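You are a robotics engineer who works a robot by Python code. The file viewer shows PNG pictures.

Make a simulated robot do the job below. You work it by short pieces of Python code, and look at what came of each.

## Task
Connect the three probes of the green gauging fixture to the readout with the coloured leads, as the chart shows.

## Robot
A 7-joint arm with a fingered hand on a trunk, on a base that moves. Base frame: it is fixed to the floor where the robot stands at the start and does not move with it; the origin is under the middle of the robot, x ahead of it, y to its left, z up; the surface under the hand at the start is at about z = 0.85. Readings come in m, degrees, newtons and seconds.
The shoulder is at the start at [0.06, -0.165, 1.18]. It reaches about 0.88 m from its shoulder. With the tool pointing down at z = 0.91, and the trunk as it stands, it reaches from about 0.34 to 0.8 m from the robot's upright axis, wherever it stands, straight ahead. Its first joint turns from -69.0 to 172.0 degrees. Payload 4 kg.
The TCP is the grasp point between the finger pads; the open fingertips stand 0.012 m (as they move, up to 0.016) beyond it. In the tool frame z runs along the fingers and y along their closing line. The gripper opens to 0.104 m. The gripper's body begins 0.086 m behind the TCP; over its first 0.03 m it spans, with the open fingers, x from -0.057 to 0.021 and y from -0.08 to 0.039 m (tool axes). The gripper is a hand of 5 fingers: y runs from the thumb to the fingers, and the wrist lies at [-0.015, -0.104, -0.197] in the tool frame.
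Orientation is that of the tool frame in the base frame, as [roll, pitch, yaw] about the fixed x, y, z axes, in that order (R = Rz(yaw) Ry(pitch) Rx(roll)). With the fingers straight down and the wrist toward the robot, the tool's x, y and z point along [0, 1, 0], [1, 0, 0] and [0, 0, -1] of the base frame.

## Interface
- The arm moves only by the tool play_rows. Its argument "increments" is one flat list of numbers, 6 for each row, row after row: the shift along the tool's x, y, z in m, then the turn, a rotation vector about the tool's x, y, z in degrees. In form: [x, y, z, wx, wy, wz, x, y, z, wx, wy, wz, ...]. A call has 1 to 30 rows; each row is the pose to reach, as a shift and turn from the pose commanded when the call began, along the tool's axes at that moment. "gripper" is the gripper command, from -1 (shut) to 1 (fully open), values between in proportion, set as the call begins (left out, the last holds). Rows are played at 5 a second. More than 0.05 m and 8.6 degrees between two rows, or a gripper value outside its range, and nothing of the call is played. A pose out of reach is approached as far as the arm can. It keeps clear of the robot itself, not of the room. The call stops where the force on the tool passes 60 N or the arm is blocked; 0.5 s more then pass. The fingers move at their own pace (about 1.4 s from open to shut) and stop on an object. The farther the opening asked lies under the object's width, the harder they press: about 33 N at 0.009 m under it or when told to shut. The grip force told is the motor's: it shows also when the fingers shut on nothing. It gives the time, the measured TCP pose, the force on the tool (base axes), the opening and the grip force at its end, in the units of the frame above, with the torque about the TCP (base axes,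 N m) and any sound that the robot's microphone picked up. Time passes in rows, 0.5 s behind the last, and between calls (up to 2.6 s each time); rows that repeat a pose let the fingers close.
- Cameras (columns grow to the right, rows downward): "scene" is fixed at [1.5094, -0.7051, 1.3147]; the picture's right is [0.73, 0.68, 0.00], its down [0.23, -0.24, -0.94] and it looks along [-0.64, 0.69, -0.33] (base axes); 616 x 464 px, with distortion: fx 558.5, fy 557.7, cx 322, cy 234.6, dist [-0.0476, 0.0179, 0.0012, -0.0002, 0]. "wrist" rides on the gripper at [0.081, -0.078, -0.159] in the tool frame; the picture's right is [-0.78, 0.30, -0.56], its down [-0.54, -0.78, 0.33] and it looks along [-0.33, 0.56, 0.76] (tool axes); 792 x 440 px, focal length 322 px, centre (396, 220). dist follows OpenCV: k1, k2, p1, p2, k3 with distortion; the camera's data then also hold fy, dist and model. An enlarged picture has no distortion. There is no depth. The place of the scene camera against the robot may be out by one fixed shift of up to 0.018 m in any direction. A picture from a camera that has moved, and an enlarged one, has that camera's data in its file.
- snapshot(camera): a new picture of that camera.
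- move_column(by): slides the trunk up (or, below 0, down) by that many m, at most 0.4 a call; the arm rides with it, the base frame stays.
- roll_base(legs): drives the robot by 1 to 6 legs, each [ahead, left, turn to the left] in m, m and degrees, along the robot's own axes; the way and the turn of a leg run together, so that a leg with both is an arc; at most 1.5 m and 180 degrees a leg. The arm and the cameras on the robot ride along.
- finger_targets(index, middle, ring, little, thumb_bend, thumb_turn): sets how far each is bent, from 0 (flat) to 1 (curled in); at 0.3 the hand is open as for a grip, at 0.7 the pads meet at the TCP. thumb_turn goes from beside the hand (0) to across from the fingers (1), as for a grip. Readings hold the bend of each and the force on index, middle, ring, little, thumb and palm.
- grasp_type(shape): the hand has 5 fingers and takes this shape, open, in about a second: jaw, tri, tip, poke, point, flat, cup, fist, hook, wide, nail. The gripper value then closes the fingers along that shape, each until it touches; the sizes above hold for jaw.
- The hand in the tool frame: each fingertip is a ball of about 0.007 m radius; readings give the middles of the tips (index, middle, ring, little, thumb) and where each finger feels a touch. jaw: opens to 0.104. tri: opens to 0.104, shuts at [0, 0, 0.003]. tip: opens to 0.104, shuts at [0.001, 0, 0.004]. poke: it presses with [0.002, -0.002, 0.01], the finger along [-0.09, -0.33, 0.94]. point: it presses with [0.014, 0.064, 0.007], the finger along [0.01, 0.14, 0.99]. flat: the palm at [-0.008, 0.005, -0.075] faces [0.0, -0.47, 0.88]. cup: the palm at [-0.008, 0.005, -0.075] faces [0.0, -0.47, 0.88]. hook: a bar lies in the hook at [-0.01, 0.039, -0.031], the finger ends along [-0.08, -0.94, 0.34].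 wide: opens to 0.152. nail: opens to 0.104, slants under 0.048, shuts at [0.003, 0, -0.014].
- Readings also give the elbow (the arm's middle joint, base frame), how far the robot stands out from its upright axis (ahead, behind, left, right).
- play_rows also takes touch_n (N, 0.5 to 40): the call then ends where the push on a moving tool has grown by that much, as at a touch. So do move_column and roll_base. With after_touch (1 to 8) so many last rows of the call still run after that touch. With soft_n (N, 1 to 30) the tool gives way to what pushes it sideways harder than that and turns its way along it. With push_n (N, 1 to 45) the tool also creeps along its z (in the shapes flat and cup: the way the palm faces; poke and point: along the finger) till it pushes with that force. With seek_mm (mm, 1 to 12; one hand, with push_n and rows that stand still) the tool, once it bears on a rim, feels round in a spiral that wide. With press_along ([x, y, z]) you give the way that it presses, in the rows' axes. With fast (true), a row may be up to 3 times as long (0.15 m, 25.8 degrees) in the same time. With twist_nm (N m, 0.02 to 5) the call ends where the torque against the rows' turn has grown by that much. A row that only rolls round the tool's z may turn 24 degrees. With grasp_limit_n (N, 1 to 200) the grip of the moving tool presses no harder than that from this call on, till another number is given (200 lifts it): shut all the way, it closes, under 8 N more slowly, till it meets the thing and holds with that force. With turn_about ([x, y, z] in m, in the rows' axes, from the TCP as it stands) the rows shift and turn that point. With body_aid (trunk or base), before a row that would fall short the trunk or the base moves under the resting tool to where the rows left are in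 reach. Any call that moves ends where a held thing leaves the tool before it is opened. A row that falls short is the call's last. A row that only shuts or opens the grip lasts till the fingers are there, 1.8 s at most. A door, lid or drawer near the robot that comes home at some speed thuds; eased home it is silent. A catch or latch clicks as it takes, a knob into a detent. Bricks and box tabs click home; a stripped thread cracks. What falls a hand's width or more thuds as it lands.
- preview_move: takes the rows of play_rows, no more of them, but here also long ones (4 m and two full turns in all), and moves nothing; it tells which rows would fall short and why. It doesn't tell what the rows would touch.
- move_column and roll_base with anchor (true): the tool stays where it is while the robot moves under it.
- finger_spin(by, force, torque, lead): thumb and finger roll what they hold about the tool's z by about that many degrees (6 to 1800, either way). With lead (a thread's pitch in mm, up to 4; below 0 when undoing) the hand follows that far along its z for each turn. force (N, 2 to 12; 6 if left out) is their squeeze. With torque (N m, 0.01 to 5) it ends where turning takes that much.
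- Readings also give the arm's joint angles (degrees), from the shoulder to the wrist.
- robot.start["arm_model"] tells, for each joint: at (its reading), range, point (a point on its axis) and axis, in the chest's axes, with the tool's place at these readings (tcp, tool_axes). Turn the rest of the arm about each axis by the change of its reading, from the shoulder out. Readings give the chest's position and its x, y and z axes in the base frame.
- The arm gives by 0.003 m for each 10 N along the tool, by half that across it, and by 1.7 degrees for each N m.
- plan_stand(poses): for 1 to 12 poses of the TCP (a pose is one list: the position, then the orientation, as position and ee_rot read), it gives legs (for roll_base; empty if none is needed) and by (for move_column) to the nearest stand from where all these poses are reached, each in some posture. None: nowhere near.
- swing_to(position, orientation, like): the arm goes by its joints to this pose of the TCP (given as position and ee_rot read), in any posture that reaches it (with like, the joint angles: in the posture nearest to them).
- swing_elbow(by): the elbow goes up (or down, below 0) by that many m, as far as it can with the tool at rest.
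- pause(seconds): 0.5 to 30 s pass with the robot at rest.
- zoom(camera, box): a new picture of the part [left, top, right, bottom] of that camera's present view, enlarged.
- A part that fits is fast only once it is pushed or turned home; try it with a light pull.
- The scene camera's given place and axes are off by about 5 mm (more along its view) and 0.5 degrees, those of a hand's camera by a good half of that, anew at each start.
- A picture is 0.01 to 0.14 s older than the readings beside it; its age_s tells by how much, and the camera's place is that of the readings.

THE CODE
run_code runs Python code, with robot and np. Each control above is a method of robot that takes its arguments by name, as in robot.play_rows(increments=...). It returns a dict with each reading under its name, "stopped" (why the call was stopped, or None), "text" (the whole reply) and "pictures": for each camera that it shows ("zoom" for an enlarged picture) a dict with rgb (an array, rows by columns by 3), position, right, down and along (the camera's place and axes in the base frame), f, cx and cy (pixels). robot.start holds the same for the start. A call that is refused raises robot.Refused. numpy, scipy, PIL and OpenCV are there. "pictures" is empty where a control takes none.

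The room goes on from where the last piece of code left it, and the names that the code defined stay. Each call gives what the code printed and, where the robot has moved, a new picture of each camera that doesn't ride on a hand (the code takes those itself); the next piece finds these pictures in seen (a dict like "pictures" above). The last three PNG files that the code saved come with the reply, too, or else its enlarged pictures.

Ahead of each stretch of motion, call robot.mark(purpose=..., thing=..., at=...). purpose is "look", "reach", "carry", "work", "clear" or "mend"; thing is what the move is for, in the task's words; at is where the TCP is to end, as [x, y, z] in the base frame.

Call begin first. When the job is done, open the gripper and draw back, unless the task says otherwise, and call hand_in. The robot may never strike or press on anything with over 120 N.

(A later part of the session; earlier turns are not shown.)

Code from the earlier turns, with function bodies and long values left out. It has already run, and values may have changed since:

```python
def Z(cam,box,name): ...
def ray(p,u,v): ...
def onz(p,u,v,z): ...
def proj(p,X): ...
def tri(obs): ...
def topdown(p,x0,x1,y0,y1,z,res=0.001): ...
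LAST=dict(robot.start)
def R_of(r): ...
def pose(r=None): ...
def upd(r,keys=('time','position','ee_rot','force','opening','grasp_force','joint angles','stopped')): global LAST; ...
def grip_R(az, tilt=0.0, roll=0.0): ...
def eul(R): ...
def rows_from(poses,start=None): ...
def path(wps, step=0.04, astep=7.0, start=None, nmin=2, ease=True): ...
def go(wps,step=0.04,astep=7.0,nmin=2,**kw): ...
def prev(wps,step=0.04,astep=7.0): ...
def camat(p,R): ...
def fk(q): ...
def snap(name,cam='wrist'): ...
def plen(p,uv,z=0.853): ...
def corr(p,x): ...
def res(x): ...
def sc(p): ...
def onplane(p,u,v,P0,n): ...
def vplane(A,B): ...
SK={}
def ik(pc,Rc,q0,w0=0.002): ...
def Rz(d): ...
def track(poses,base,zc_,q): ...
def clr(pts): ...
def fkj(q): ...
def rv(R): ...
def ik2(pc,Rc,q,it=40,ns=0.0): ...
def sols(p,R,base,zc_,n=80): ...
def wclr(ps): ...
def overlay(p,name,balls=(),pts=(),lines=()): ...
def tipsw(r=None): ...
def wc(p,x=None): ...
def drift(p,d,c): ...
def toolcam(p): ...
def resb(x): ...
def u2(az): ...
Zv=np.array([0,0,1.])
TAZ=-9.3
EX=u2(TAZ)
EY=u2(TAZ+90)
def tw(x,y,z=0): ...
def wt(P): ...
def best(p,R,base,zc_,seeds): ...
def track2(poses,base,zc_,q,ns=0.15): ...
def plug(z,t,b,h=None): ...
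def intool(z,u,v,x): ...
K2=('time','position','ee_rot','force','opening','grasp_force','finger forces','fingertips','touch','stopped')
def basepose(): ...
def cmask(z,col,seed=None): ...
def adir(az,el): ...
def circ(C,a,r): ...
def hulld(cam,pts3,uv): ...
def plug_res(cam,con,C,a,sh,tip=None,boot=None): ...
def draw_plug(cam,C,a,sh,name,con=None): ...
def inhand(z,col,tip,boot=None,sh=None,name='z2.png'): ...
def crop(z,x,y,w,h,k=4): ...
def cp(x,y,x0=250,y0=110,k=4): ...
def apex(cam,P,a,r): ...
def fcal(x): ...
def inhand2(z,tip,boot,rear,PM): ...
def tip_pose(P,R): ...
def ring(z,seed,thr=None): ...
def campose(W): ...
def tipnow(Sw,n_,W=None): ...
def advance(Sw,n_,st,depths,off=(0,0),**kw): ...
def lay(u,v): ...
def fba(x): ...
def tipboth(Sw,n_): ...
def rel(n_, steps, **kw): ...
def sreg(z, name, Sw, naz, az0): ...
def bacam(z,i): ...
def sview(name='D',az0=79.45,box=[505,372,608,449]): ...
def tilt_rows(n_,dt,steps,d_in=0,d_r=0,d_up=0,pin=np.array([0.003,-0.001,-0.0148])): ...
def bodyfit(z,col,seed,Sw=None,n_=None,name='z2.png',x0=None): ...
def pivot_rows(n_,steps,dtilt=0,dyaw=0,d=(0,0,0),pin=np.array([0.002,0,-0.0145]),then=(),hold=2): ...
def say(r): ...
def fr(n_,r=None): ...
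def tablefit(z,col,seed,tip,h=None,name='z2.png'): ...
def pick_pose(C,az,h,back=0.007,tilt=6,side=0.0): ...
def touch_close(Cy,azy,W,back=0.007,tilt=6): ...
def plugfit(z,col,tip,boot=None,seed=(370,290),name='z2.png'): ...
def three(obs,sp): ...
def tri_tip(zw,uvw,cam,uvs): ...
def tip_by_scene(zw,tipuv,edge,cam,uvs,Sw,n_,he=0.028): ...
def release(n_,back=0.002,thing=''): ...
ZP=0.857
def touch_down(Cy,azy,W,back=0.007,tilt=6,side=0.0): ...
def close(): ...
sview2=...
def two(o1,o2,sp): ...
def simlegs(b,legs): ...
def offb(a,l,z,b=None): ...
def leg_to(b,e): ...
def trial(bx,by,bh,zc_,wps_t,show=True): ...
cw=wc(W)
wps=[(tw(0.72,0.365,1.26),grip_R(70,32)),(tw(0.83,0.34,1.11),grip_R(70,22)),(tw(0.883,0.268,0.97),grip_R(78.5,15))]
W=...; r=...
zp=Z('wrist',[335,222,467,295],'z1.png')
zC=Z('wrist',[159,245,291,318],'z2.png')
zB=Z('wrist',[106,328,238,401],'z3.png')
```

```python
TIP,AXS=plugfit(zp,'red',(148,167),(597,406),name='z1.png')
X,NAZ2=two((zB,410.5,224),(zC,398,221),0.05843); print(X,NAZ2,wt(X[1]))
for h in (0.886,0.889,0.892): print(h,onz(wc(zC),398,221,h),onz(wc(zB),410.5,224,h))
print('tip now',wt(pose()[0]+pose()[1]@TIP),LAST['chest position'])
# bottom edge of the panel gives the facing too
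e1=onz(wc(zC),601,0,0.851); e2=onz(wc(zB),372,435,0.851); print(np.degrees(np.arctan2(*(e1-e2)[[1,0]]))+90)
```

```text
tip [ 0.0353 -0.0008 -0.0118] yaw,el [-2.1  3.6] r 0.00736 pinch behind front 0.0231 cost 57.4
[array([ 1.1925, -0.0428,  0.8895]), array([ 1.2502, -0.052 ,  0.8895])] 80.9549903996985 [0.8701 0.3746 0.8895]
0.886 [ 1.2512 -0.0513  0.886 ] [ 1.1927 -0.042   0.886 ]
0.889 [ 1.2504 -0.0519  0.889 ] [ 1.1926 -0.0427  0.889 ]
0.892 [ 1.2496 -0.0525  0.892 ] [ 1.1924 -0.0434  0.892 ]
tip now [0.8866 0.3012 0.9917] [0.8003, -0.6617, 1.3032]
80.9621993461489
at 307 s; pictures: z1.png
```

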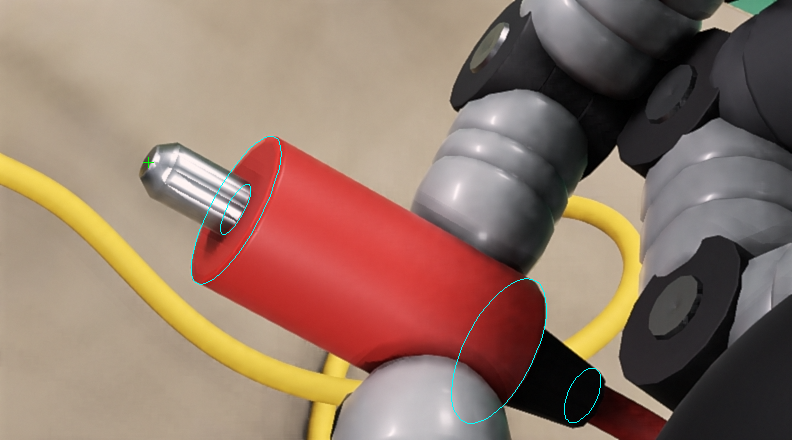

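```python
Sw=np.array(X[1]); NAZ=80.96; n_=u2(NAZ); Dw=Sw+0.003*Zv
robot.mark(purpose='carry',thing='red lead plug to socket C',at=[float(v) for v in tip_pose(Dw-0.008*n_,grip_R(NAZ-1.5,7))[0]])
r=upd(robot.move_column(by=-0.07)); say(r)
Ri=grip_R(NAZ-1.5,7.5)
wps=[tip_pose(Dw-0.035*n_+0.006*Zv,grip_R(NAZ-1.5,9)),tip_pose(Dw-0.008*n_,Ri)]
r=prev(wps,0.02)
if 'every row' in r['text']:
    r=go(wps,0.02); say(r)
    st=tipboth(Dw,n_); W=snap('w.png'); zq=Z('wrist',[300,200,480,300],'z1.png')
```

```text
{'time': 308.1, 'position': [1.2485, -0.1577, 0.9022], 'ee_rot': [180.0, -15.0, 78.3], 'force': [-0.4, 0.5, -0.1], 'opening': 0.0088, 'grasp_force': 17.7, 'joint angles': [93.6, 51.7, -120.5, 93.5, 54.6, -82.8, 149.4], 'stopped': None}
6 every row is in reach
fingertips at the last pose, as now bent (base frame): [[1.254, -0.093, 0.89], [1.238, -0.108, 0.932], [1.234, -0.125, 0.936], [1.231, -0.137, 0.939], [1.23, -0.09, 0.89]]
{'time': 309.7, 'position': [1.245, -0.0927, 0.8748], 'ee_rot': [179.9, -7.4, 79.6], 'force': [-0.1, 0.2, -1.0], 'opening': 0.0088, 'grasp_force': 18.5, 'joint angles': [87.5, 38.2, -116.7, 69.3, 62.9, -80.2, 134.4], 'stopped': None}
cam tip: in -6.5 right 0.2 up -0.7 | read tip: in -7.6 right 1.2 up -1.4 |
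at 310 s; pictures: scene, w.png, z1.png
```

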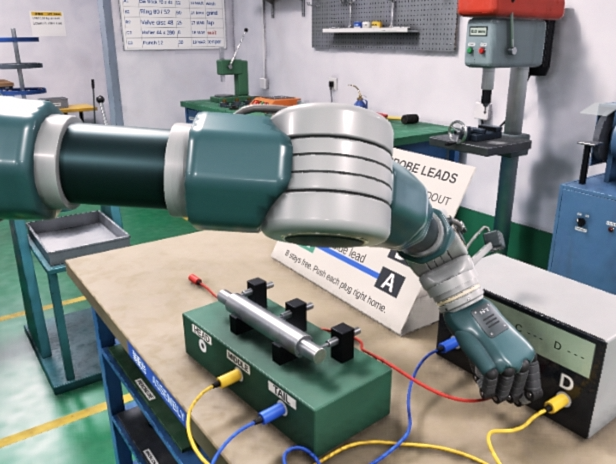

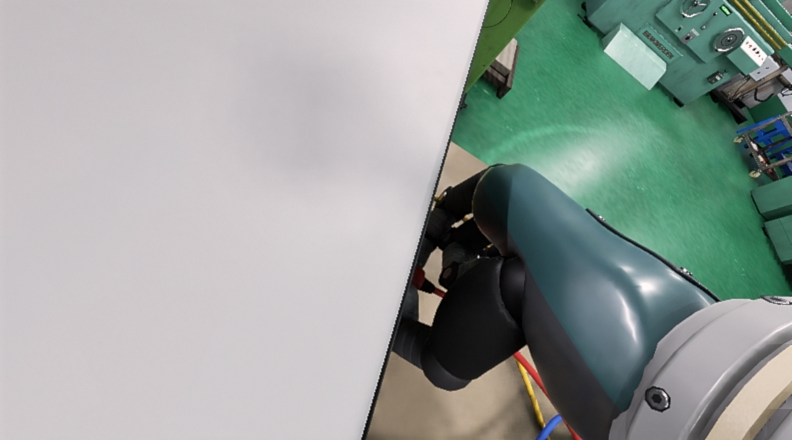

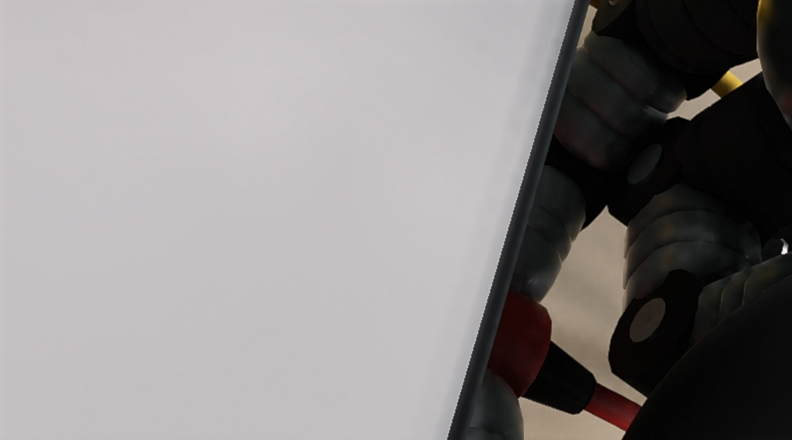

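```python
cam=sview2('C',Sw,79.45,[470,345,574,423])
```

```text
at 310 s; pictures: z1.png
```

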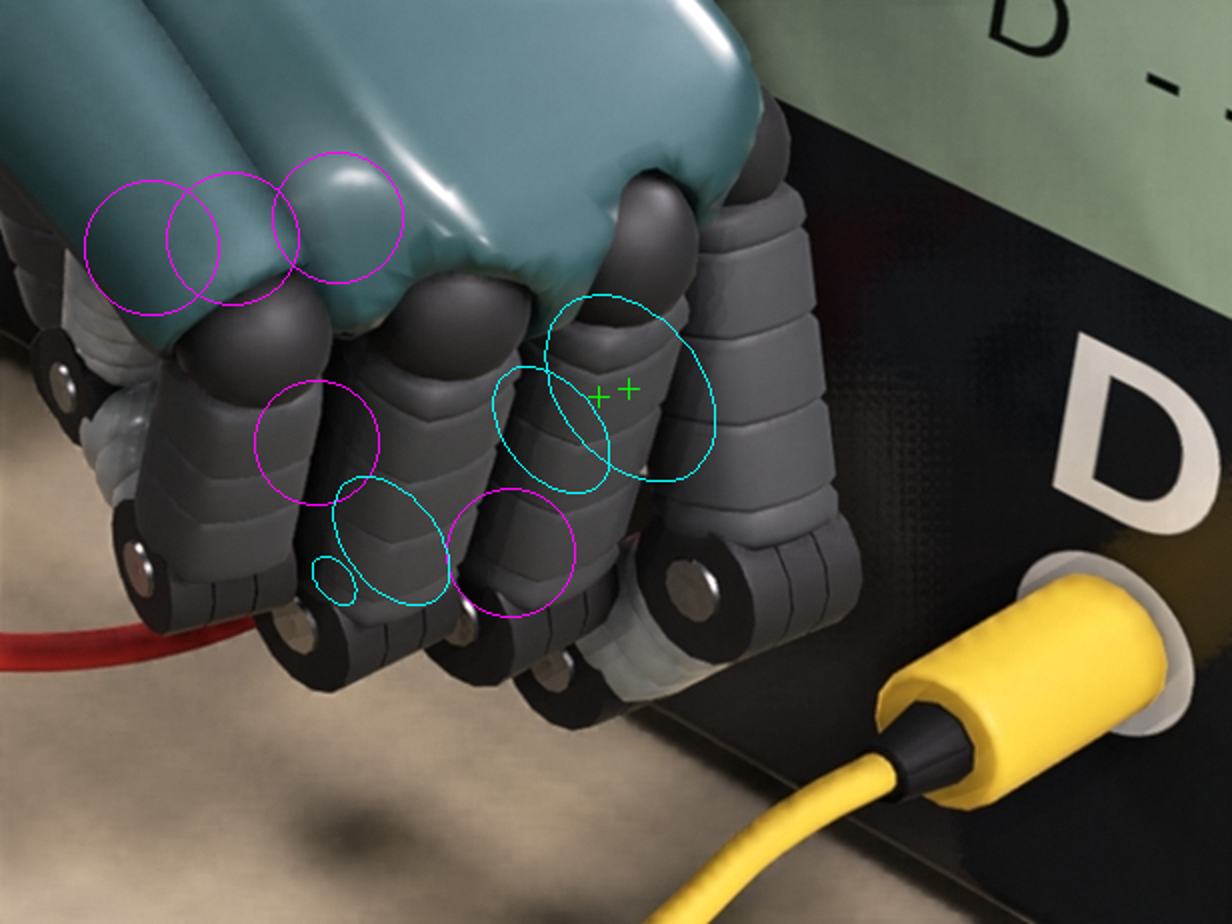

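```python
robot.mark(purpose='work',thing='red lead plug into socket C',at=[float(v) for v in pose()[0]+0.016*n_])
rr,uu=-1.1,1.5
r=rel(n_,[(2.5,rr,uu),(4.5,rr,uu)]+[(4.5+1.2*k,rr,uu) for k in range(1,11)],touch_n=3.5)
st=tipboth(Dw,n_); fr(n_,r)
```

```text
{'time': 311.8, 'position': [1.2455, -0.0852, 0.8763], 'ee_rot': [-179.8, -7.4, 79.4], 'force': [0.3, 0.0, -0.3], 'mean force': None, 'ft_torque': [-0.03, -0.02, -0.06], 'finger forces': [16.9, 0.1, 0.0, 0.1, 16.4, 0.1], 'touch': [[0.0053, 0.0068, -0.0137], None, None, None, [0.0033, -0.0076, -0.0152]], 'stopped': "stopped in row 8: the force on the tool changed by as much as was asked; the commanded pose now lies on the row's line, as far along as the tool got"}
cam tip: in 1.9 right -2.4 up 0.1 | read tip: in -0.1 right 0.7 up 0.1 | 
force in 0.0 right 0.3 up -0.3
at 312 s; pictures: scene
```

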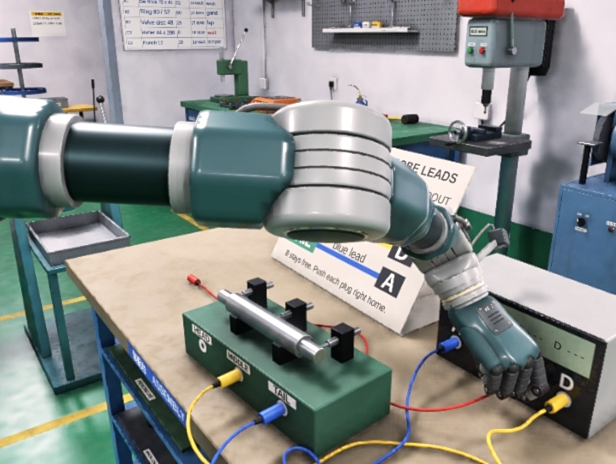

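```python
r=upd(robot.play_rows(increments=pivot_rows(n_,6,dtilt=-1.5,dyaw=-3,d=(5,0,0.6),then=[(0.8*k,0,0) for k in range(1,12)],hold=0),touch_n=13,grasp_limit_n=22),K2); say(r)
st=tipboth(Dw,n_); fr(n_,r)
zs=Z('scene',[470,345,574,423],'z1.png')
```

```text
{'time': 315.8, 'position': [1.2455, -0.0758, 0.8765], 'ee_rot': [179.8, -5.7, 76.7], 'force': [-1.4, -9.9, 1.2], 'opening': 0.0089, 'grasp_force': 22.4, 'finger forces': [19.7, 0.0, 0.0, 0.1, 19.1, 0.1], 'fingertips': [[0.0048, 0.0103, -0.0142], [-0.0081, -0.0033, -0.0585], [-0.0251, -0.0036, -0.0647], [-0.0374, -0.004, -0.07], [0.002, -0.0133, -0.0164]], 'touch': [[0.0037, 0.0078, -0.0136], None, None, None, [0.0034, -0.0082, -0.0152]], 'stopped': None}
['heard: snap']
cam tip: in 11.8 right 1.6 up -0.3 | read tip: in 9.6 right 0.8 up -0.7 | 
force in -10.0 right 0.2 up 1.2
at 316 s; pictures: scene, z1.png
```

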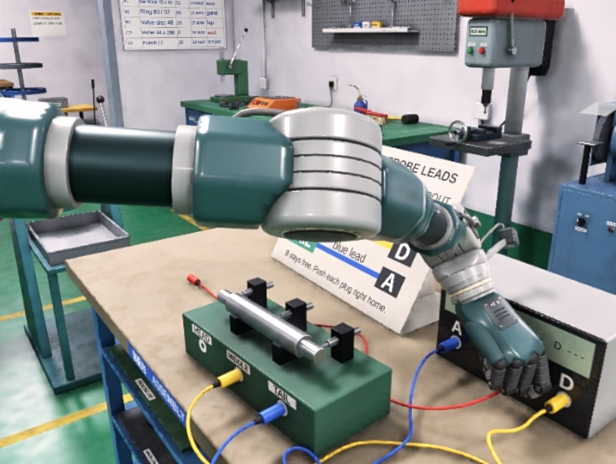

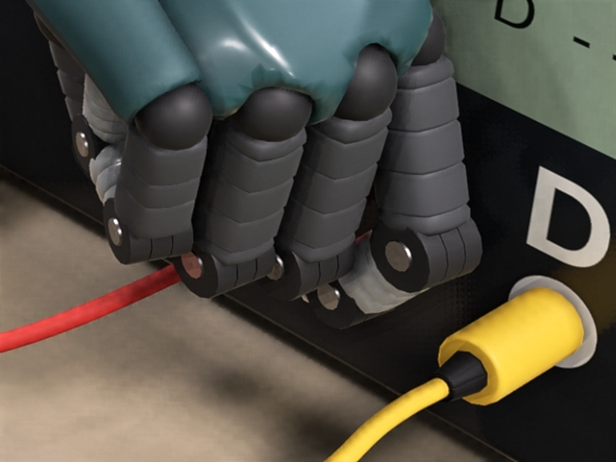

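```python
r=rel(n_,[(-3,0,0),(-6,0,0),(-8.5,0,0),(-10.5,0,0),(-10.5,0,0),(-10.5,0,0)])
fr(n_,r); st=tipboth(Dw,n_)
```

```text
{'time': 317.0, 'position': [1.2428, -0.0771, 0.8771], 'ee_rot': [179.9, -6.0, 77.1], 'force': [2.2, 7.2, -0.1], 'mean force': [1.53, 6.66, -0.84], 'ft_torque': [-0.12, 0.03, 0.05], 'finger forces': [19.3, 0.1, 0.1, 0.0, 19.3, 0.0], 'touch': [[0.0039, 0.0065, -0.0137], None, None, None, [0.0048, -0.0086, -0.0154]], 'stopped': None}
force in 6.8 right 0.5 up -0.8
cam tip: in 7.8 right -2.3 up -0.4 | read tip: in 7.8 right -1.9 up 0.0 |
at 317 s; pictures: scene
```

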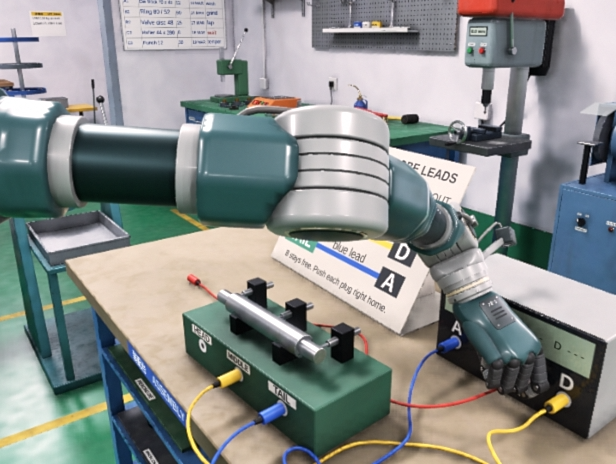

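```python
p,R=pose(); robot.mark(purpose='clear',thing='red lead plug in socket C',at=[float(v) for v in p+0.10*Zv-0.012*n_])
q=p+0.003*n_
r=upd(robot.play_rows(increments=rows_from([(q,R),(q,R),(q+0.003*Zv,R),(q-0.002*n_+0.012*Zv,R),(q-0.012*n_+0.03*Zv,R)]),gripper=-0.52),K2); say(r)
zs=Z('scene',[430,300,610,435],'z1.png')
```

```text
{'time': 318.5, 'position': [1.2419, -0.0908, 0.9078], 'ee_rot': [179.9, -5.9, 76.8], 'force': [0.1, 0.2, -0.3], 'opening': 0.0252, 'grasp_force': 0.0, 'finger forces': [0.0, 0.0, 0.0, 0.0, 0.0, 0.1], 'fingertips': [[0.0023, 0.0201, -0.0147], [-0.0078, -0.0036, -0.0479], [-0.0252, -0.0062, -0.0587], [-0.0363, -0.0085, -0.0636], [0.0027, -0.0211, -0.0155]], 'touch': None, 'stopped': None}
at 318 s; pictures: scene, z1.png
```

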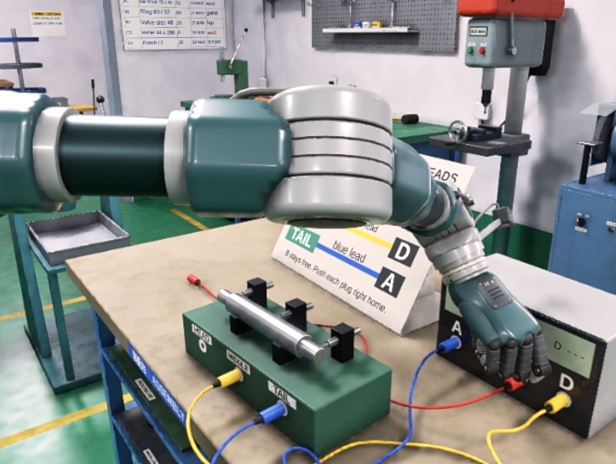

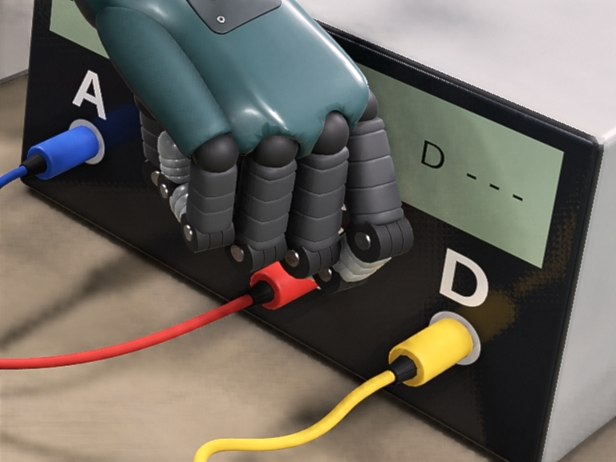

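```python
zr2=Z('scene',[170,255,238,306],'z1.png')
SwC,NAZC=Sw.copy(),NAZ
def s2o(P): return Rz(NAZC-79.45)@(P-SK['C'])+SwC
print({k:wt(s2o(v)).round(3) for k,v in SK.items()})
print('R2',wt(s2o(onz(sc(seen['scene']),194,279,ZP))))
q0=np.array(LAST['joint angles']); print(q0,basepose(),LAST['chest position'])
def trial2(bx,by,bh,zc_,start,wps_t,q,every=4):
    B=tw(bx,by); base=(B[0],B[1],bh+TAZ)
    ps=path([(tw(*w[:3]),grip_R(w[3],w[4])) for w in wps_t],0.04,start=start)
    o=track2(ps,base,zc_,q)
    for i in list(range(0,len(o),every))+[len(o)-1]: print(np.round(wt(ps[i][0]),2),np.round(o[i][0]),round(o[i][1],4),round(o[i][2],1),'elbow',np.round(wt(o[i][3][3]),2))
    return o[-1][0],ps[-1]
```

```text
{'HEAD': array([0.541, 0.067, 0.892]), 'MIDDLE': array([0.636, 0.075, 0.891]), 'TAIL': array([0.731, 0.083, 0.891]), 'A': array([0.753, 0.374, 0.89 ]), 'B': array([0.812, 0.374, 0.89 ]), 'C': array([0.87 , 0.375, 0.89 ]), 'D': array([0.929, 0.375, 0.889])}
R2 [0.2416 0.1846 0.8591]
[  90.1   37.5 -115.1   68.2   65.8  -85.4  132.5] [ 0.5207 -0.3022 89.5   ] [0.8001, -0.6611, 1.2353]
at 318 s; pictures: z1.png
```

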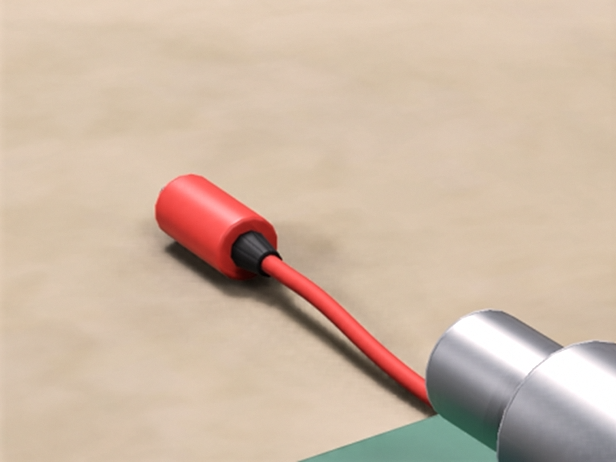

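```python
a1=s2o(onz(sc(zr2),183,201,ZP)); a2=s2o(onz(sc(zr2),270,266,ZP)); print(wt(a1),wt(a2),np.degrees(np.arctan2(*(a1-a2)[[1,0]])))
p,R=pose()
for zc_ in (1.235,1.305):
    print('chest',zc_)
    dz=zc_-1.235
    q1,e=trial2(0.5207,-0.3022,89.5,zc_,(p+dz*Zv,R),[(0.85,0.29,1.02,90,7),(0.78,0.25,1.05,115,8),(0.615,0.21,1.04,165,8)],q0,5)
    e=(e[0]-0.37*EX-0.02*EY,e[1])
    q2,e=trial2(0.15,-0.322,89.5,zc_,e,[(0.245,0.185,0.8425,170,5)],q1,5)
    q3,e=trial2(0.15,-0.322,89.5,zc_,e,[(0.30,0.2,0.98,168,12),(0.50,0.21,1.18,155,20),(0.76,0.13,1.22,130,20),(0.85,0.02,1.08,115,15),(0.82,-0.02,0.98,110,14),(0.545,-0.035,0.96,84,14),(0.54,0.04,0.877,81,6)],q2,4)
```

```text
[0.2286 0.1819 0.8591] [0.2726 0.1827 0.8591] 171.8278479532499
chest 1.235
[0.87 0.33 0.92] [  89.   40. -110.   71.   63.  -88.  130.] 0.0 0.0 elbow [0.89 0.02 1.23]
[0.82 0.27 1.04] [ 97.  56. -99. 104.  57. -95. 117.] 0.0 0.0 elbow [ 0.96 -0.04  1.26]
[0.71 0.23 1.05] [ 94.  58. -94. 120.  54. -86. 100.] 0.0 0.0 elbow [ 0.96 -0.05  1.25]
[0.61 0.21 1.04] [ 89.  52. -89. 123.  54. -75.  83.] 0.0 0.0 elbow [ 0.94 -0.02  1.23]
[0.61 0.21 1.04] [ 89.  52. -89. 123.  54. -75.  83.] 0.0 0.0 elbow [ 0.94 -0.02  1.23]
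[0.24 0.19 1.03] [ 87.  53. -89. 123.  52. -75.  83.] 0.0 0.0 elbow [ 0.57 -0.04  1.22]
[0.25 0.19 0.86] [ 63.  49. -91. 114.  28. -63.  83.] 0.0 0.0 elbow [ 0.56 -0.05  1.13]
[0.25 0.18 0.84] [ 60.  48. -90. 113.  26. -63.  82.] 0.0 0.0 elbow [ 0.55 -0.06  1.12]
[0.25 0.19 0.85] [ 60.  49. -88. 114.  28. -63.  81.] 0.0 0.0 elbow [ 0.56 -0.06  1.12]
[0.3  0.2  0.98] [ 68.  62. -76. 120.  49. -63.  70.] 0.0 0.0 elbow [ 0.6  -0.1   1.17]
[0.39 0.21 1.1 ] [ 77.  73. -66. 116.  71. -67.  58.] 0.0 0.0 elbow [ 0.63 -0.15  1.22]
[0.5  0.21 1.18] [ 83.  81. -61. 103.  85. -72.  44.] 0.0 0.0 elbow [ 0.64 -0.19  1.24]
[0.65 0.18 1.21] [ 85.  87. -58.  89.  86. -76.  36.] 0.0 0.0 elbow [ 0.65 -0.23  1.24]
[0.77 0.12 1.22] [ 85.  93. -56.  77.  84. -78.  30.] 0.0 0.0 elbow [ 0.65 -0.27  1.25]
[0.84 0.04 1.12] [ 78. 108. -72.  81.  89. -58.  32.] 0.0 0.0 elbow [ 0.64 -0.35  1.26]
[ 0.82 -0.02  0.98] [ 71. 116. -93.  94.  76. -34.  55.] 0.0 0.0 elbow [ 0.62 -0.39  1.28]
[ 0.67 -0.04  0.97] [ 70. 121. -95. 129.  41. -55. 108.] 0.0 0.0 elbow [ 0.61 -0.42  1.29]
[ 0.54 -0.03  0.96] [ 68. 104. -96. 144.  35. -90. 143.] 0.021 3.0 elbow [ 0.65 -0.33  1.26]
[0.54 0.04 0.88] [ 58.  81. -89. 125.  39. -94. 145.] 0.0 0.0 elbow [ 0.64 -0.2   1.2 ]
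[0.54 0.04 0.88] [ 58.  81. -89. 125.  39. -94. 145.] 0.0 0.0 elbow [ 0.64 -0.2   1.2 ]
chest 1.305
[0.87 0.33 0.99] [  88.   41. -110.   72.   62.  -87.  131.] 0.0 0.0 elbow [0.89 0.02 1.29]
[0.79 0.25 1.05] [ 87.  57. -98. 109.  49. -90. 117.] 0.0 0.0 elbow [ 0.96 -0.05  1.29]
[0.69 0.22 1.05] [ 81.  56. -91. 120.  43. -80.  99.] 0.0 0.0 elbow [ 0.96 -0.04  1.27]
[0.61 0.21 1.04] [ 76.  52. -88. 122.  43. -72.  85.] 0.0 0.0 elbow [ 0.94 -0.03  1.25]
[0.24 0.19 1.03] [ 74.  52. -88. 121.  41. -72.  84.] 0.0 0.0 elbow [ 0.57 -0.05  1.25]
[0.25 0.19 0.86] [ 52.  45. -88. 106.  19. -58.  83.] 0.0 0.0 elbow [ 0.54 -0.07  1.15]
[0.25 0.18 0.84] [ 49.  45. -87. 104.  18. -57.  82.] 0.0 0.0 elbow [ 0.54 -0.07  1.14]
[0.25 0.19 0.85] [ 49.  46. -84. 105.  19. -58.  80.] 0.0 0.0 elbow [ 0.54 -0.08  1.14]
[0.3  0.2  0.98] [ 56.  60. -74. 116.  40. -57.  71.] 0.0 0.0 elbow [ 0.6  -0.11  1.21]
[0.39 0.21 1.1 ] [ 65.  74. -65. 117.  62. -60.  61.] 0.0 0.0 elbow [ 0.63 -0.16  1.27]
[0.5  0.21 1.18] [ 70.  83. -58. 106.  81. -61.  46.] 0.0 0.0 elbow [ 0.65 -0.21  1.3 ]
[0.65 0.18 1.21] [ 70.  92. -56.  93.  88. -62.  37.] 0.0 0.0 elbow [ 0.65 -0.26  1.32]
[0.77 0.12 1.22] [ 69. 100. -57.  82.  91. -61.  32.] 0.0 0.0 elbow [ 0.65 -0.3   1.33]
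[0.84 0.04 1.12] [ 65. 109. -77.  82.  95. -41.  33.] 0.0 0.0 elbow [ 0.64 -0.35  1.35]
[ 0.82 -0.02  0.98] [ 55. 110. -95.  91.  68. -18.  71.] 0.0 0.0 elbow [ 0.64 -0.35  1.36]
[ 0.67 -0.04  0.97] [  67.  114. -106.  124.   26.  -50.  122.] 0.0 0.0 elbow [ 0.63 -0.38  1.35]
[ 0.54 -0.03  0.96] [  62.   96. -105.  140.   23.  -85.  153.] 0.0 0.0 elbow [ 0.65 -0.29  1.31]
[0.54 0.04 0.88] [ 49.  75. -89. 117.  33. -88. 149.] 0.0 0.0 elbow [ 0.64 -0.19  1.24]
[0.54 0.04 0.88] [ 49.  75. -89. 117.  33. -88. 149.] 0.0 0.0 elbow [ 0.64 -0.19  1.24]
at 318 s; pictures: none, as the robot has not moved
```

```python
robot.mark(purpose='reach',thing='free plug of the red lead',at=[float(v) for v in tw(0.245,0.183,0.8425)])
r=upd(robot.move_column(by=0.07)); say(r)
wps=[(tw(0.845,0.29,1.03),grip_R(90,7)),(tw(0.77,0.25,1.055),grip_R(118,8)),(tw(0.63,0.22,1.04),grip_R(168,8))]
r=prev(wps,0.045,7.5)
if 'every row' in r['text']:
    r=go(wps,0.045,7.5,gripper=-0.47); say(r)
    W=snap('w.png'); zs=Z('scene',[420,300,610,443],'z1.png')
```

```text
{'time': 319.9, 'position': [1.2419, -0.0899, 0.9779], 'ee_rot': [179.9, -5.7, 76.7], 'force': [-0.3, -0.3, 0.2], 'opening': 0.0254, 'grasp_force': 0.1, 'joint angles': [90.5, 37.1, -116.4, 68.1, 66.7, -84.7, 132.9], 'stopped': None}
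15 every row is in reach
fingertips at the last pose, as now bent (base frame): [[0.993, -0.147, 1.053], [1.004, -0.174, 1.084], [1.02, -0.18, 1.091], [1.031, -0.185, 1.096], [0.985, -0.187, 1.054]]
{'time': 323.5, 'position': [0.9885, -0.1649, 1.0392], 'ee_rot': [179.9, -8.1, 167.9], 'force': [0.8, 0.0, -0.1], 'opening': 0.0272, 'grasp_force': 0.0, 'joint angles': [103.5, 49.6, -119.5, 120.6, 47.2, -56.0, 93.6], 'stopped': None}
at 324 s; pictures: scene, w.png, z1.png
```

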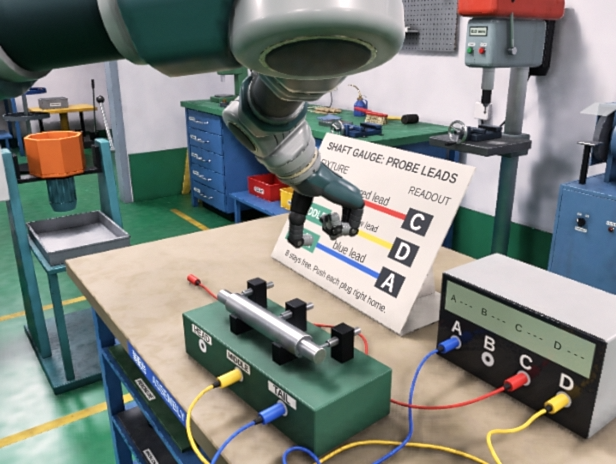

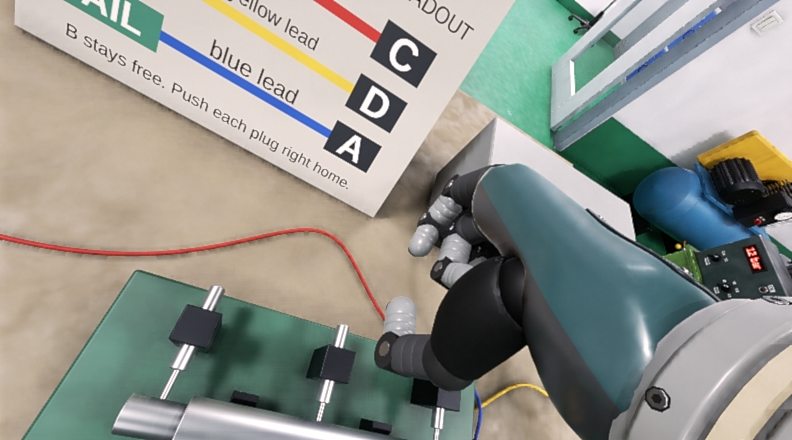

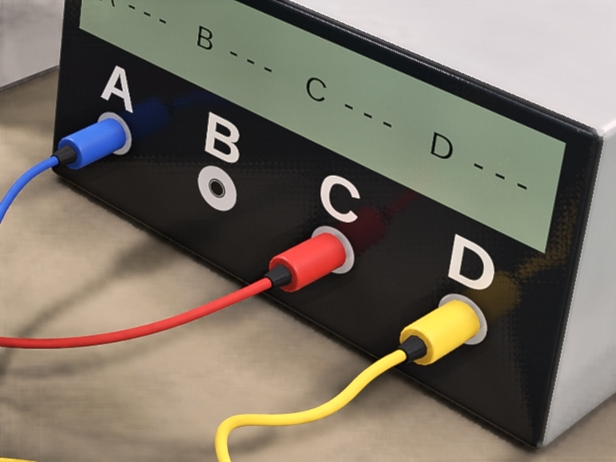

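```python
b=basepose(); legs=[leg_to(b,(0.14,-0.338,89.5))]; print(legs)
r=upd(robot.roll_base(legs=legs)); say(r); print(basepose(),wt(pose()[0]))
W=snap('w.png'); zs=Z('scene',[370,370,460,438],'z1.png')
```

```text
[[-0.039191392547884465, 0.38034152609856287, 0.0]]
{'time': 326.4, 'position': [0.6, -0.1347, 1.0391], 'ee_rot': [179.7, -8.0, 168.3], 'force': [0.3, 0.2, 0.4], 'opening': 0.0272, 'grasp_force': 0.0, 'joint angles': [103.5, 49.6, -119.5, 120.6, 47.2, -56.1, 93.6], 'stopped': None}
[ 0.1371 -0.3358 90.    ] [0.2418 0.1878 1.0391]
at 326 s; pictures: scene, w.png, z1.png
```

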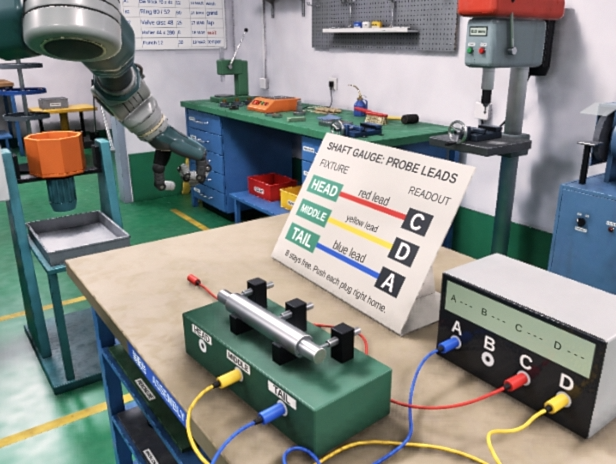

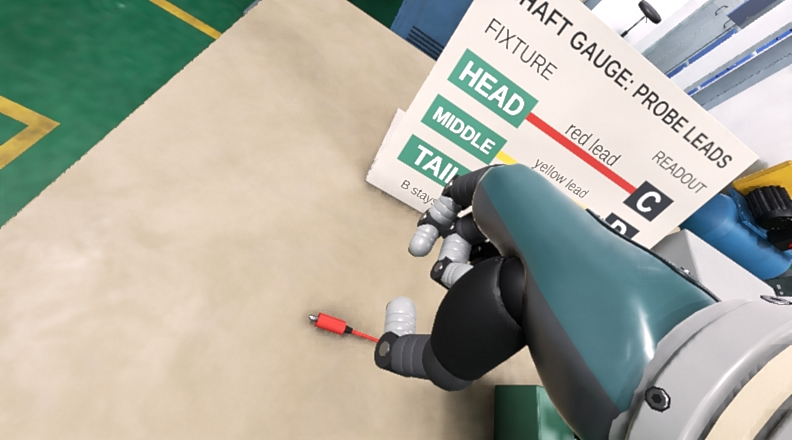

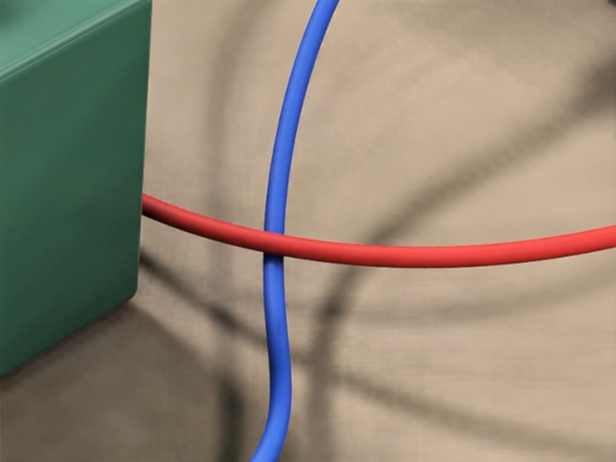

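```python
z=Z('wrist',[270,285,402,358],'z1.png')
```

```text
at 326 s; pictures: z1.png
```

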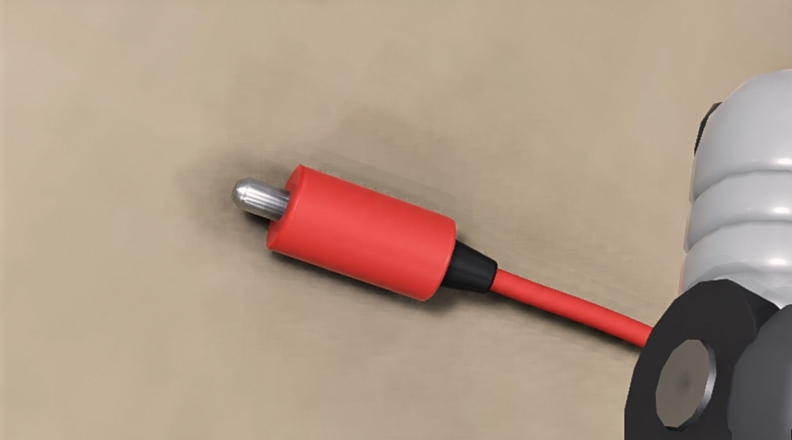

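```python
Cy,azy=tablefit(z,'red',(360,235),(235,191),name='z2.png')
t=LAST['fingertips']; MIDT=(np.array(t[0])+np.array(t[4]))/2; print(MIDT,t)
g=pick_pose(Cy,azy,0.885,tilt=5.5)
mid=(0.2*pose()[0]+0.8*g[0])*[1,1,0]+0.93*Zv
wps=[(mid,grip_R(azy,6)),g]
r=prev(wps,0.035)
if 'every row' in r['text'] and abs(((azy-171+180)%360)-180)<20:
    robot.mark(purpose='reach',thing='free plug of the red lead',at=[float(v) for v in pick_pose(Cy,azy,0.857,tilt=5.5)[0]])
    r=go(wps,0.035); say(r)
    zB=Z('wrist',[315,225,495,325],'z1.png')
```

```text
plug [ 0.6098 -0.1294  0.857 ] az 174.1 cost 12.6 table frame [0.2507 0.1946 0.857 ] | by size [  0.6093  -0.1299   0.8594 174.0957] 10.2
[ 0.0011 -0.0001 -0.0145] [[0.0013, 0.0216, -0.0138], [-0.0081, -0.0037, -0.0466], [-0.0253, -0.0068, -0.0568], [-0.0358, -0.0094, -0.062], [0.0009, -0.0218, -0.0152]]
7 every row is in reach
fingertips at the last pose, as now bent (base frame): [[0.619, -0.109, 0.884], [0.631, -0.136, 0.916], [0.647, -0.14, 0.923], [0.659, -0.143, 0.928], [0.615, -0.152, 0.885]]
{'time': 328.3, 'position': [0.6165, -0.1303, 0.8685], 'ee_rot': [180.0, -5.8, 174.0], 'force': [0.4, 0.0, -0.7], 'opening': 0.0272, 'grasp_force': 0.0, 'joint angles': [80.7, 44.4, -121.8, 104.0, 23.5, -43.3, 98.4], 'stopped': None}
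at 328 s; pictures: scene, z2.png, z1.png
```

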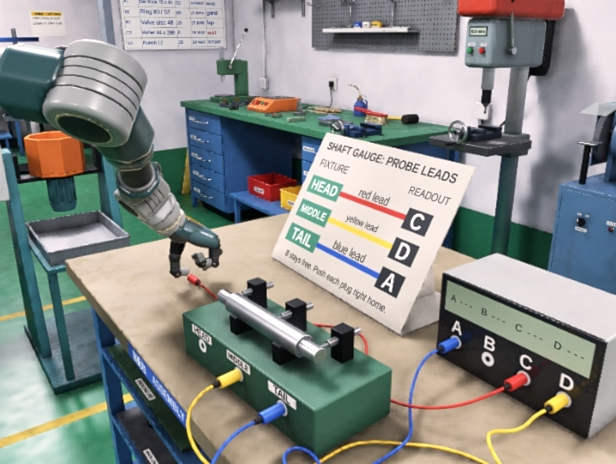

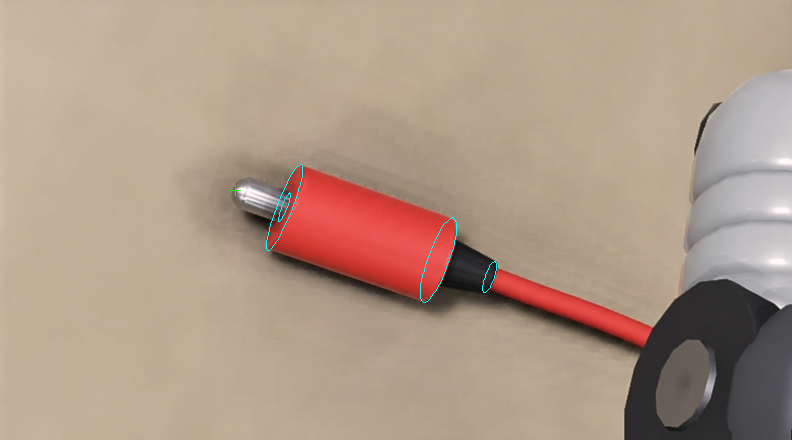

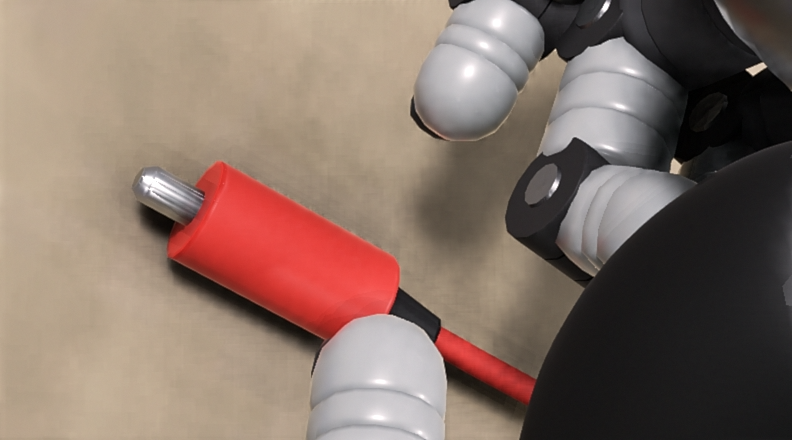

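```python
Cy0=Cy.copy(); Cy,azy=tablefit(zB,'red',(280,245),(136,179),name='z2.png'); print(Cy-Cy0)
if np.linalg.norm(Cy-Cy0)<0.006:
    r=touch_down(Cy,azy,zB,back=0.008,tilt=5.5); say(r)
    zC=Z('wrist',[315,215,513,325],'z1.png')
```

```text
plug [ 0.6106 -0.1298  0.857 ] az 174.0 cost 22.4 table frame [0.2515 0.1944 0.857 ] | by size [  0.6103  -0.1302   0.858  173.9668] 20.1
[ 0.0008 -0.0004  0.    ]
shift [ 0.0008 -0.0002 -0.    ]
{'time': 331.1, 'position': [0.6194, -0.1318, 0.843], 'ee_rot': [180.0, -5.8, 173.9], 'force': [-0.1, -0.4, 0.6], 'opening': 0.0273, 'grasp_force': 0.1, 'finger forces': [0.1, 0.1, 0.1, 0.0, 0.2, 0.0], 'fingertips': [[0.0013, 0.0216, -0.0138], [-0.0081, -0.0037, -0.0466], [-0.0253, -0.0068, -0.0568], [-0.0358, -0.0094, -0.062], [0.0009, -0.0218, -0.0152]], 'touch': None, 'stopped': "stopped in row 11: the force on the tool changed by as much as was asked; the commanded pose now lies on the row's line, as far along as the tool got"}
at 331 s; pictures: scene, z2.png, z1.png
```

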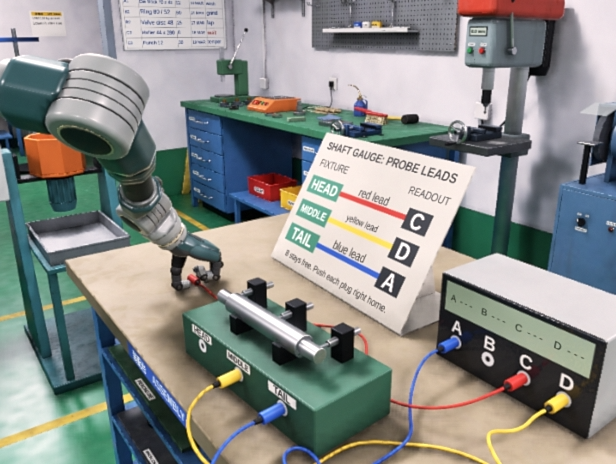

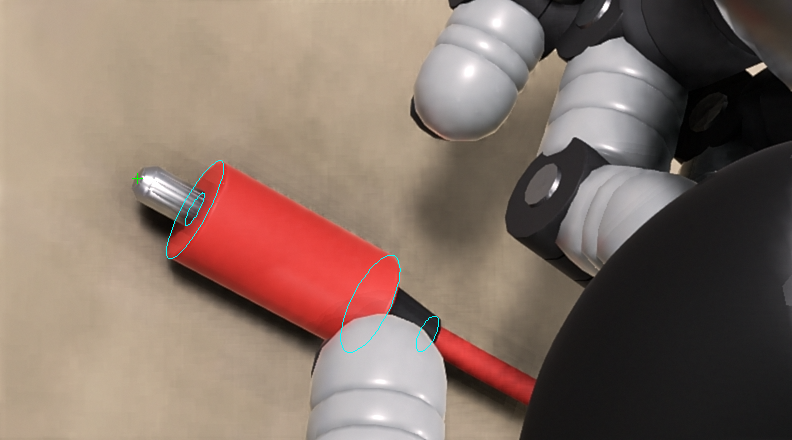

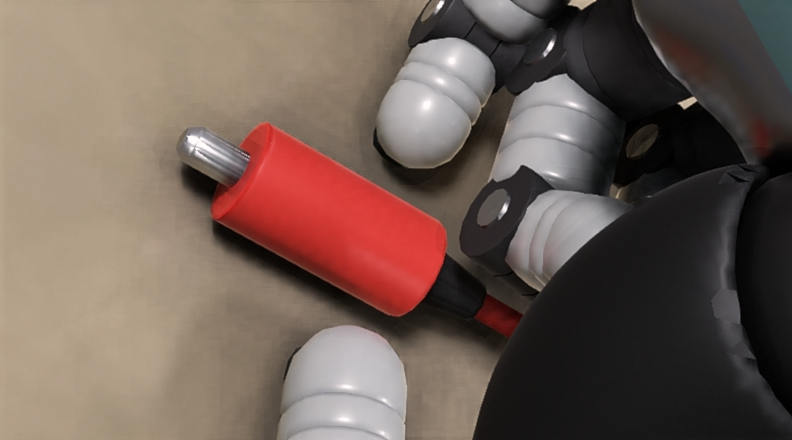

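```python
Cy1,azy1=tablefit(zC,'red',(330,220),(181,141),name='z2.png')
p,R=campose(zC); loc=R.T@(Cy1-p); print('in tool',loc)
if 0.008<loc[0]<0.0118 and abs(loc[1])<0.003:
    r=close(); say(r)
    zC=Z('wrist',[335,222,467,295],'z1.png')
```

```text
plug [ 0.612  -0.1288  0.857 ] az 174.1 cost 16.7 table frame [0.2528 0.1956 0.857 ] | by size [  0.6117  -0.1292   0.8578 174.1216] 14.0
in tool [ 0.0101  0.0003 -0.0119]
{'time': 333.2, 'position': [0.6187, -0.1306, 0.8424], 'ee_rot': [179.9, -5.9, 174.1], 'force': [0.1, -1.0, 3.2], 'opening': 0.0097, 'grasp_force': 4.9, 'finger forces': [7.1, 0.0, 0.0, 0.1, 7.6, 0.0], 'fingertips': [[0.0032, 0.011, -0.014], [-0.008, -0.003, -0.0574], [-0.0255, -0.0066, -0.0633], [-0.0358, -0.0072, -0.0691], [0.0029, -0.0147, -0.0151]], 'touch': [[0.0024, 0.0072, -0.0127], None, None, None, [0.002, -0.0081, -0.0135]], 'stopped': None}
{'time': 334.1, 'position': [0.6186, -0.1306, 0.8421], 'ee_rot': [179.9, -5.9, 174.1], 'force': [0.1, 1.5, 1.7], 'opening': 0.0085, 'grasp_force': 17.9, 'finger forces': [19.3, 0.0, 0.1, 0.1, 18.4, 0.0], 'fingertips': [[0.0039, 0.0099, -0.0138], [-0.0082, -0.0017, -0.0585], [-0.0252, -0.004, -0.0659], [-0.0373, -0.0049, -0.0697], [0.0021, -0.0129, -0.0164]], 'touch': [[0.0034, 0.0077, -0.0142], None, None, None, [0.0016, -0.0077, -0.0149]], 'stopped': None}
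at 334 s; pictures: scene, z2.png, z1.png
```

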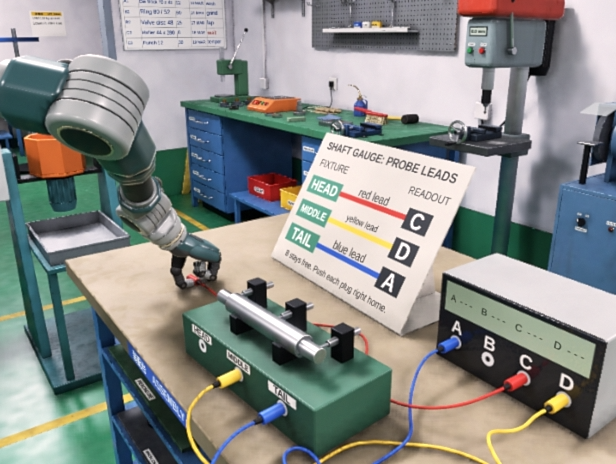

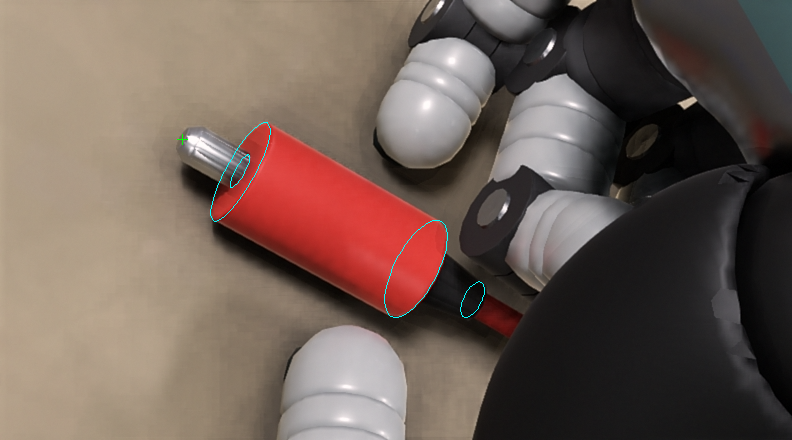

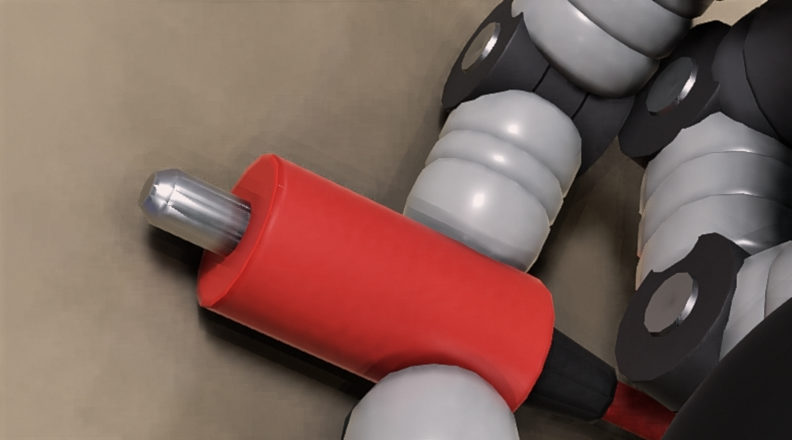

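```python
p,R=pose()
wpsC=[(tw(0.29,0.215,0.95),grip_R(172,10)),(tw(0.42,0.255,1.16),grip_R(163,20)),(tw(0.60,0.24,1.29),grip_R(148,25)),(tw(0.78,0.14,1.26),grip_R(130,22)),(tw(0.86,0.04,1.12),grip_R(116,17)),(tw(0.845,-0.005,1.0),grip_R(106,14))]
r=prev([(p+0.007*Zv,R)]+wpsC,0.04)
r2=prev([(p+0.007*Zv,R)]+wpsC+[(tw(0.70,-0.03,0.975),grip_R(95,14)),(tw(0.545,-0.035,0.96),grip_R(84,14))],0.04)
```

```text
30 every row is in reach
fingertips at the last pose, as now bent (base frame): [[1.173, -0.418, 1.018], [1.167, -0.443, 1.058], [1.171, -0.461, 1.061], [1.173, -0.474, 1.063], [1.152, -0.427, 1.019]]
30 every row is in reach
fingertips at the last pose, as now bent (base frame): [[0.873, -0.404, 0.976], [0.859, -0.425, 1.016], [0.855, -0.442, 1.018], [0.852, -0.455, 1.02], [0.85, -0.404, 0.977]]
at 334 s; pictures: scene
```

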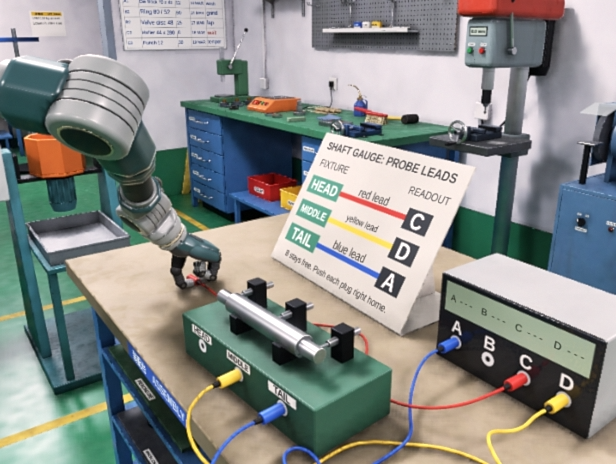

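```python
robot.mark(purpose='carry',thing='red lead plug to socket HEAD',at=[float(v) for v in tw(0.545,0.03,0.877)])
ps=[(p+0.002*Zv,R),(p+0.007*Zv,R)]+path(wpsC[:5],0.038,start=(p+0.007*Zv,R)); print(len(ps))
if len(ps)>30: ps=[(p+0.002*Zv,R),(p+0.007*Zv,R)]+path(wpsC[:5],0.042,start=(p+0.007*Zv,R)); print(len(ps))
r=upd(robot.play_rows(increments=rows_from(ps))); say(r)
W=snap('w.png')
```

```text
30
{'time': 340.6, 'position': [1.184, -0.3794, 1.1247], 'ee_rot': [179.6, -16.7, 116.0], 'force': [0.3, 1.2, 0.6], 'opening': 0.0078, 'grasp_force': 17.9, 'joint angles': [131.7, 108.0, -111.9, 77.1, 71.2, -64.2, 30.0], 'stopped': None}
at 341 s; pictures: scene, w.png
```

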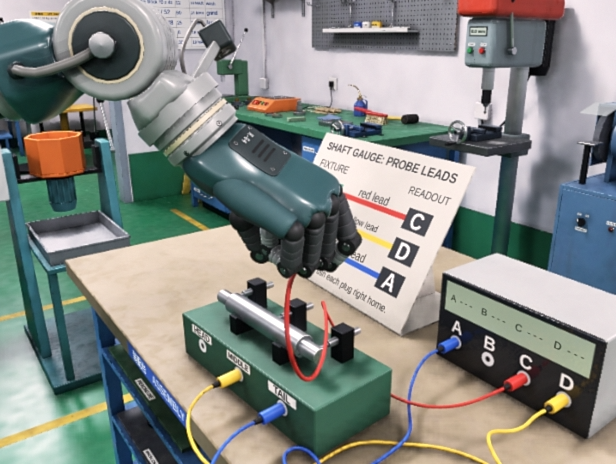

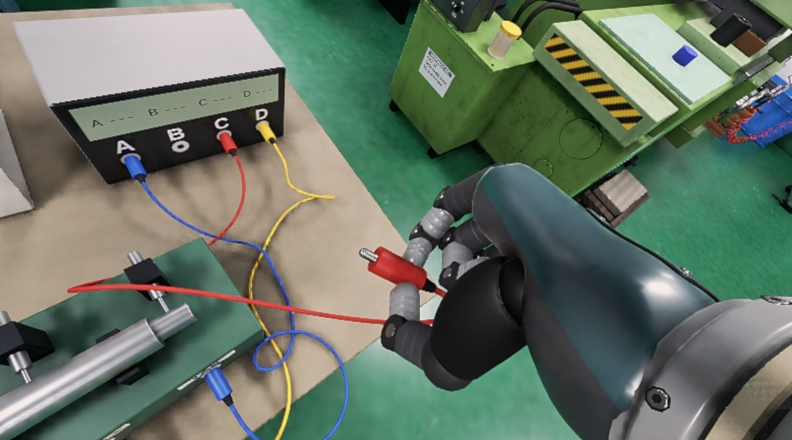

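```python
zs=Z('scene',[260,265,440,400],'z1.png'); zw=Z('wrist',[40,200,310,350],'z2.png')
```

```text
at 341 s; pictures: z1.png, z2.png
```

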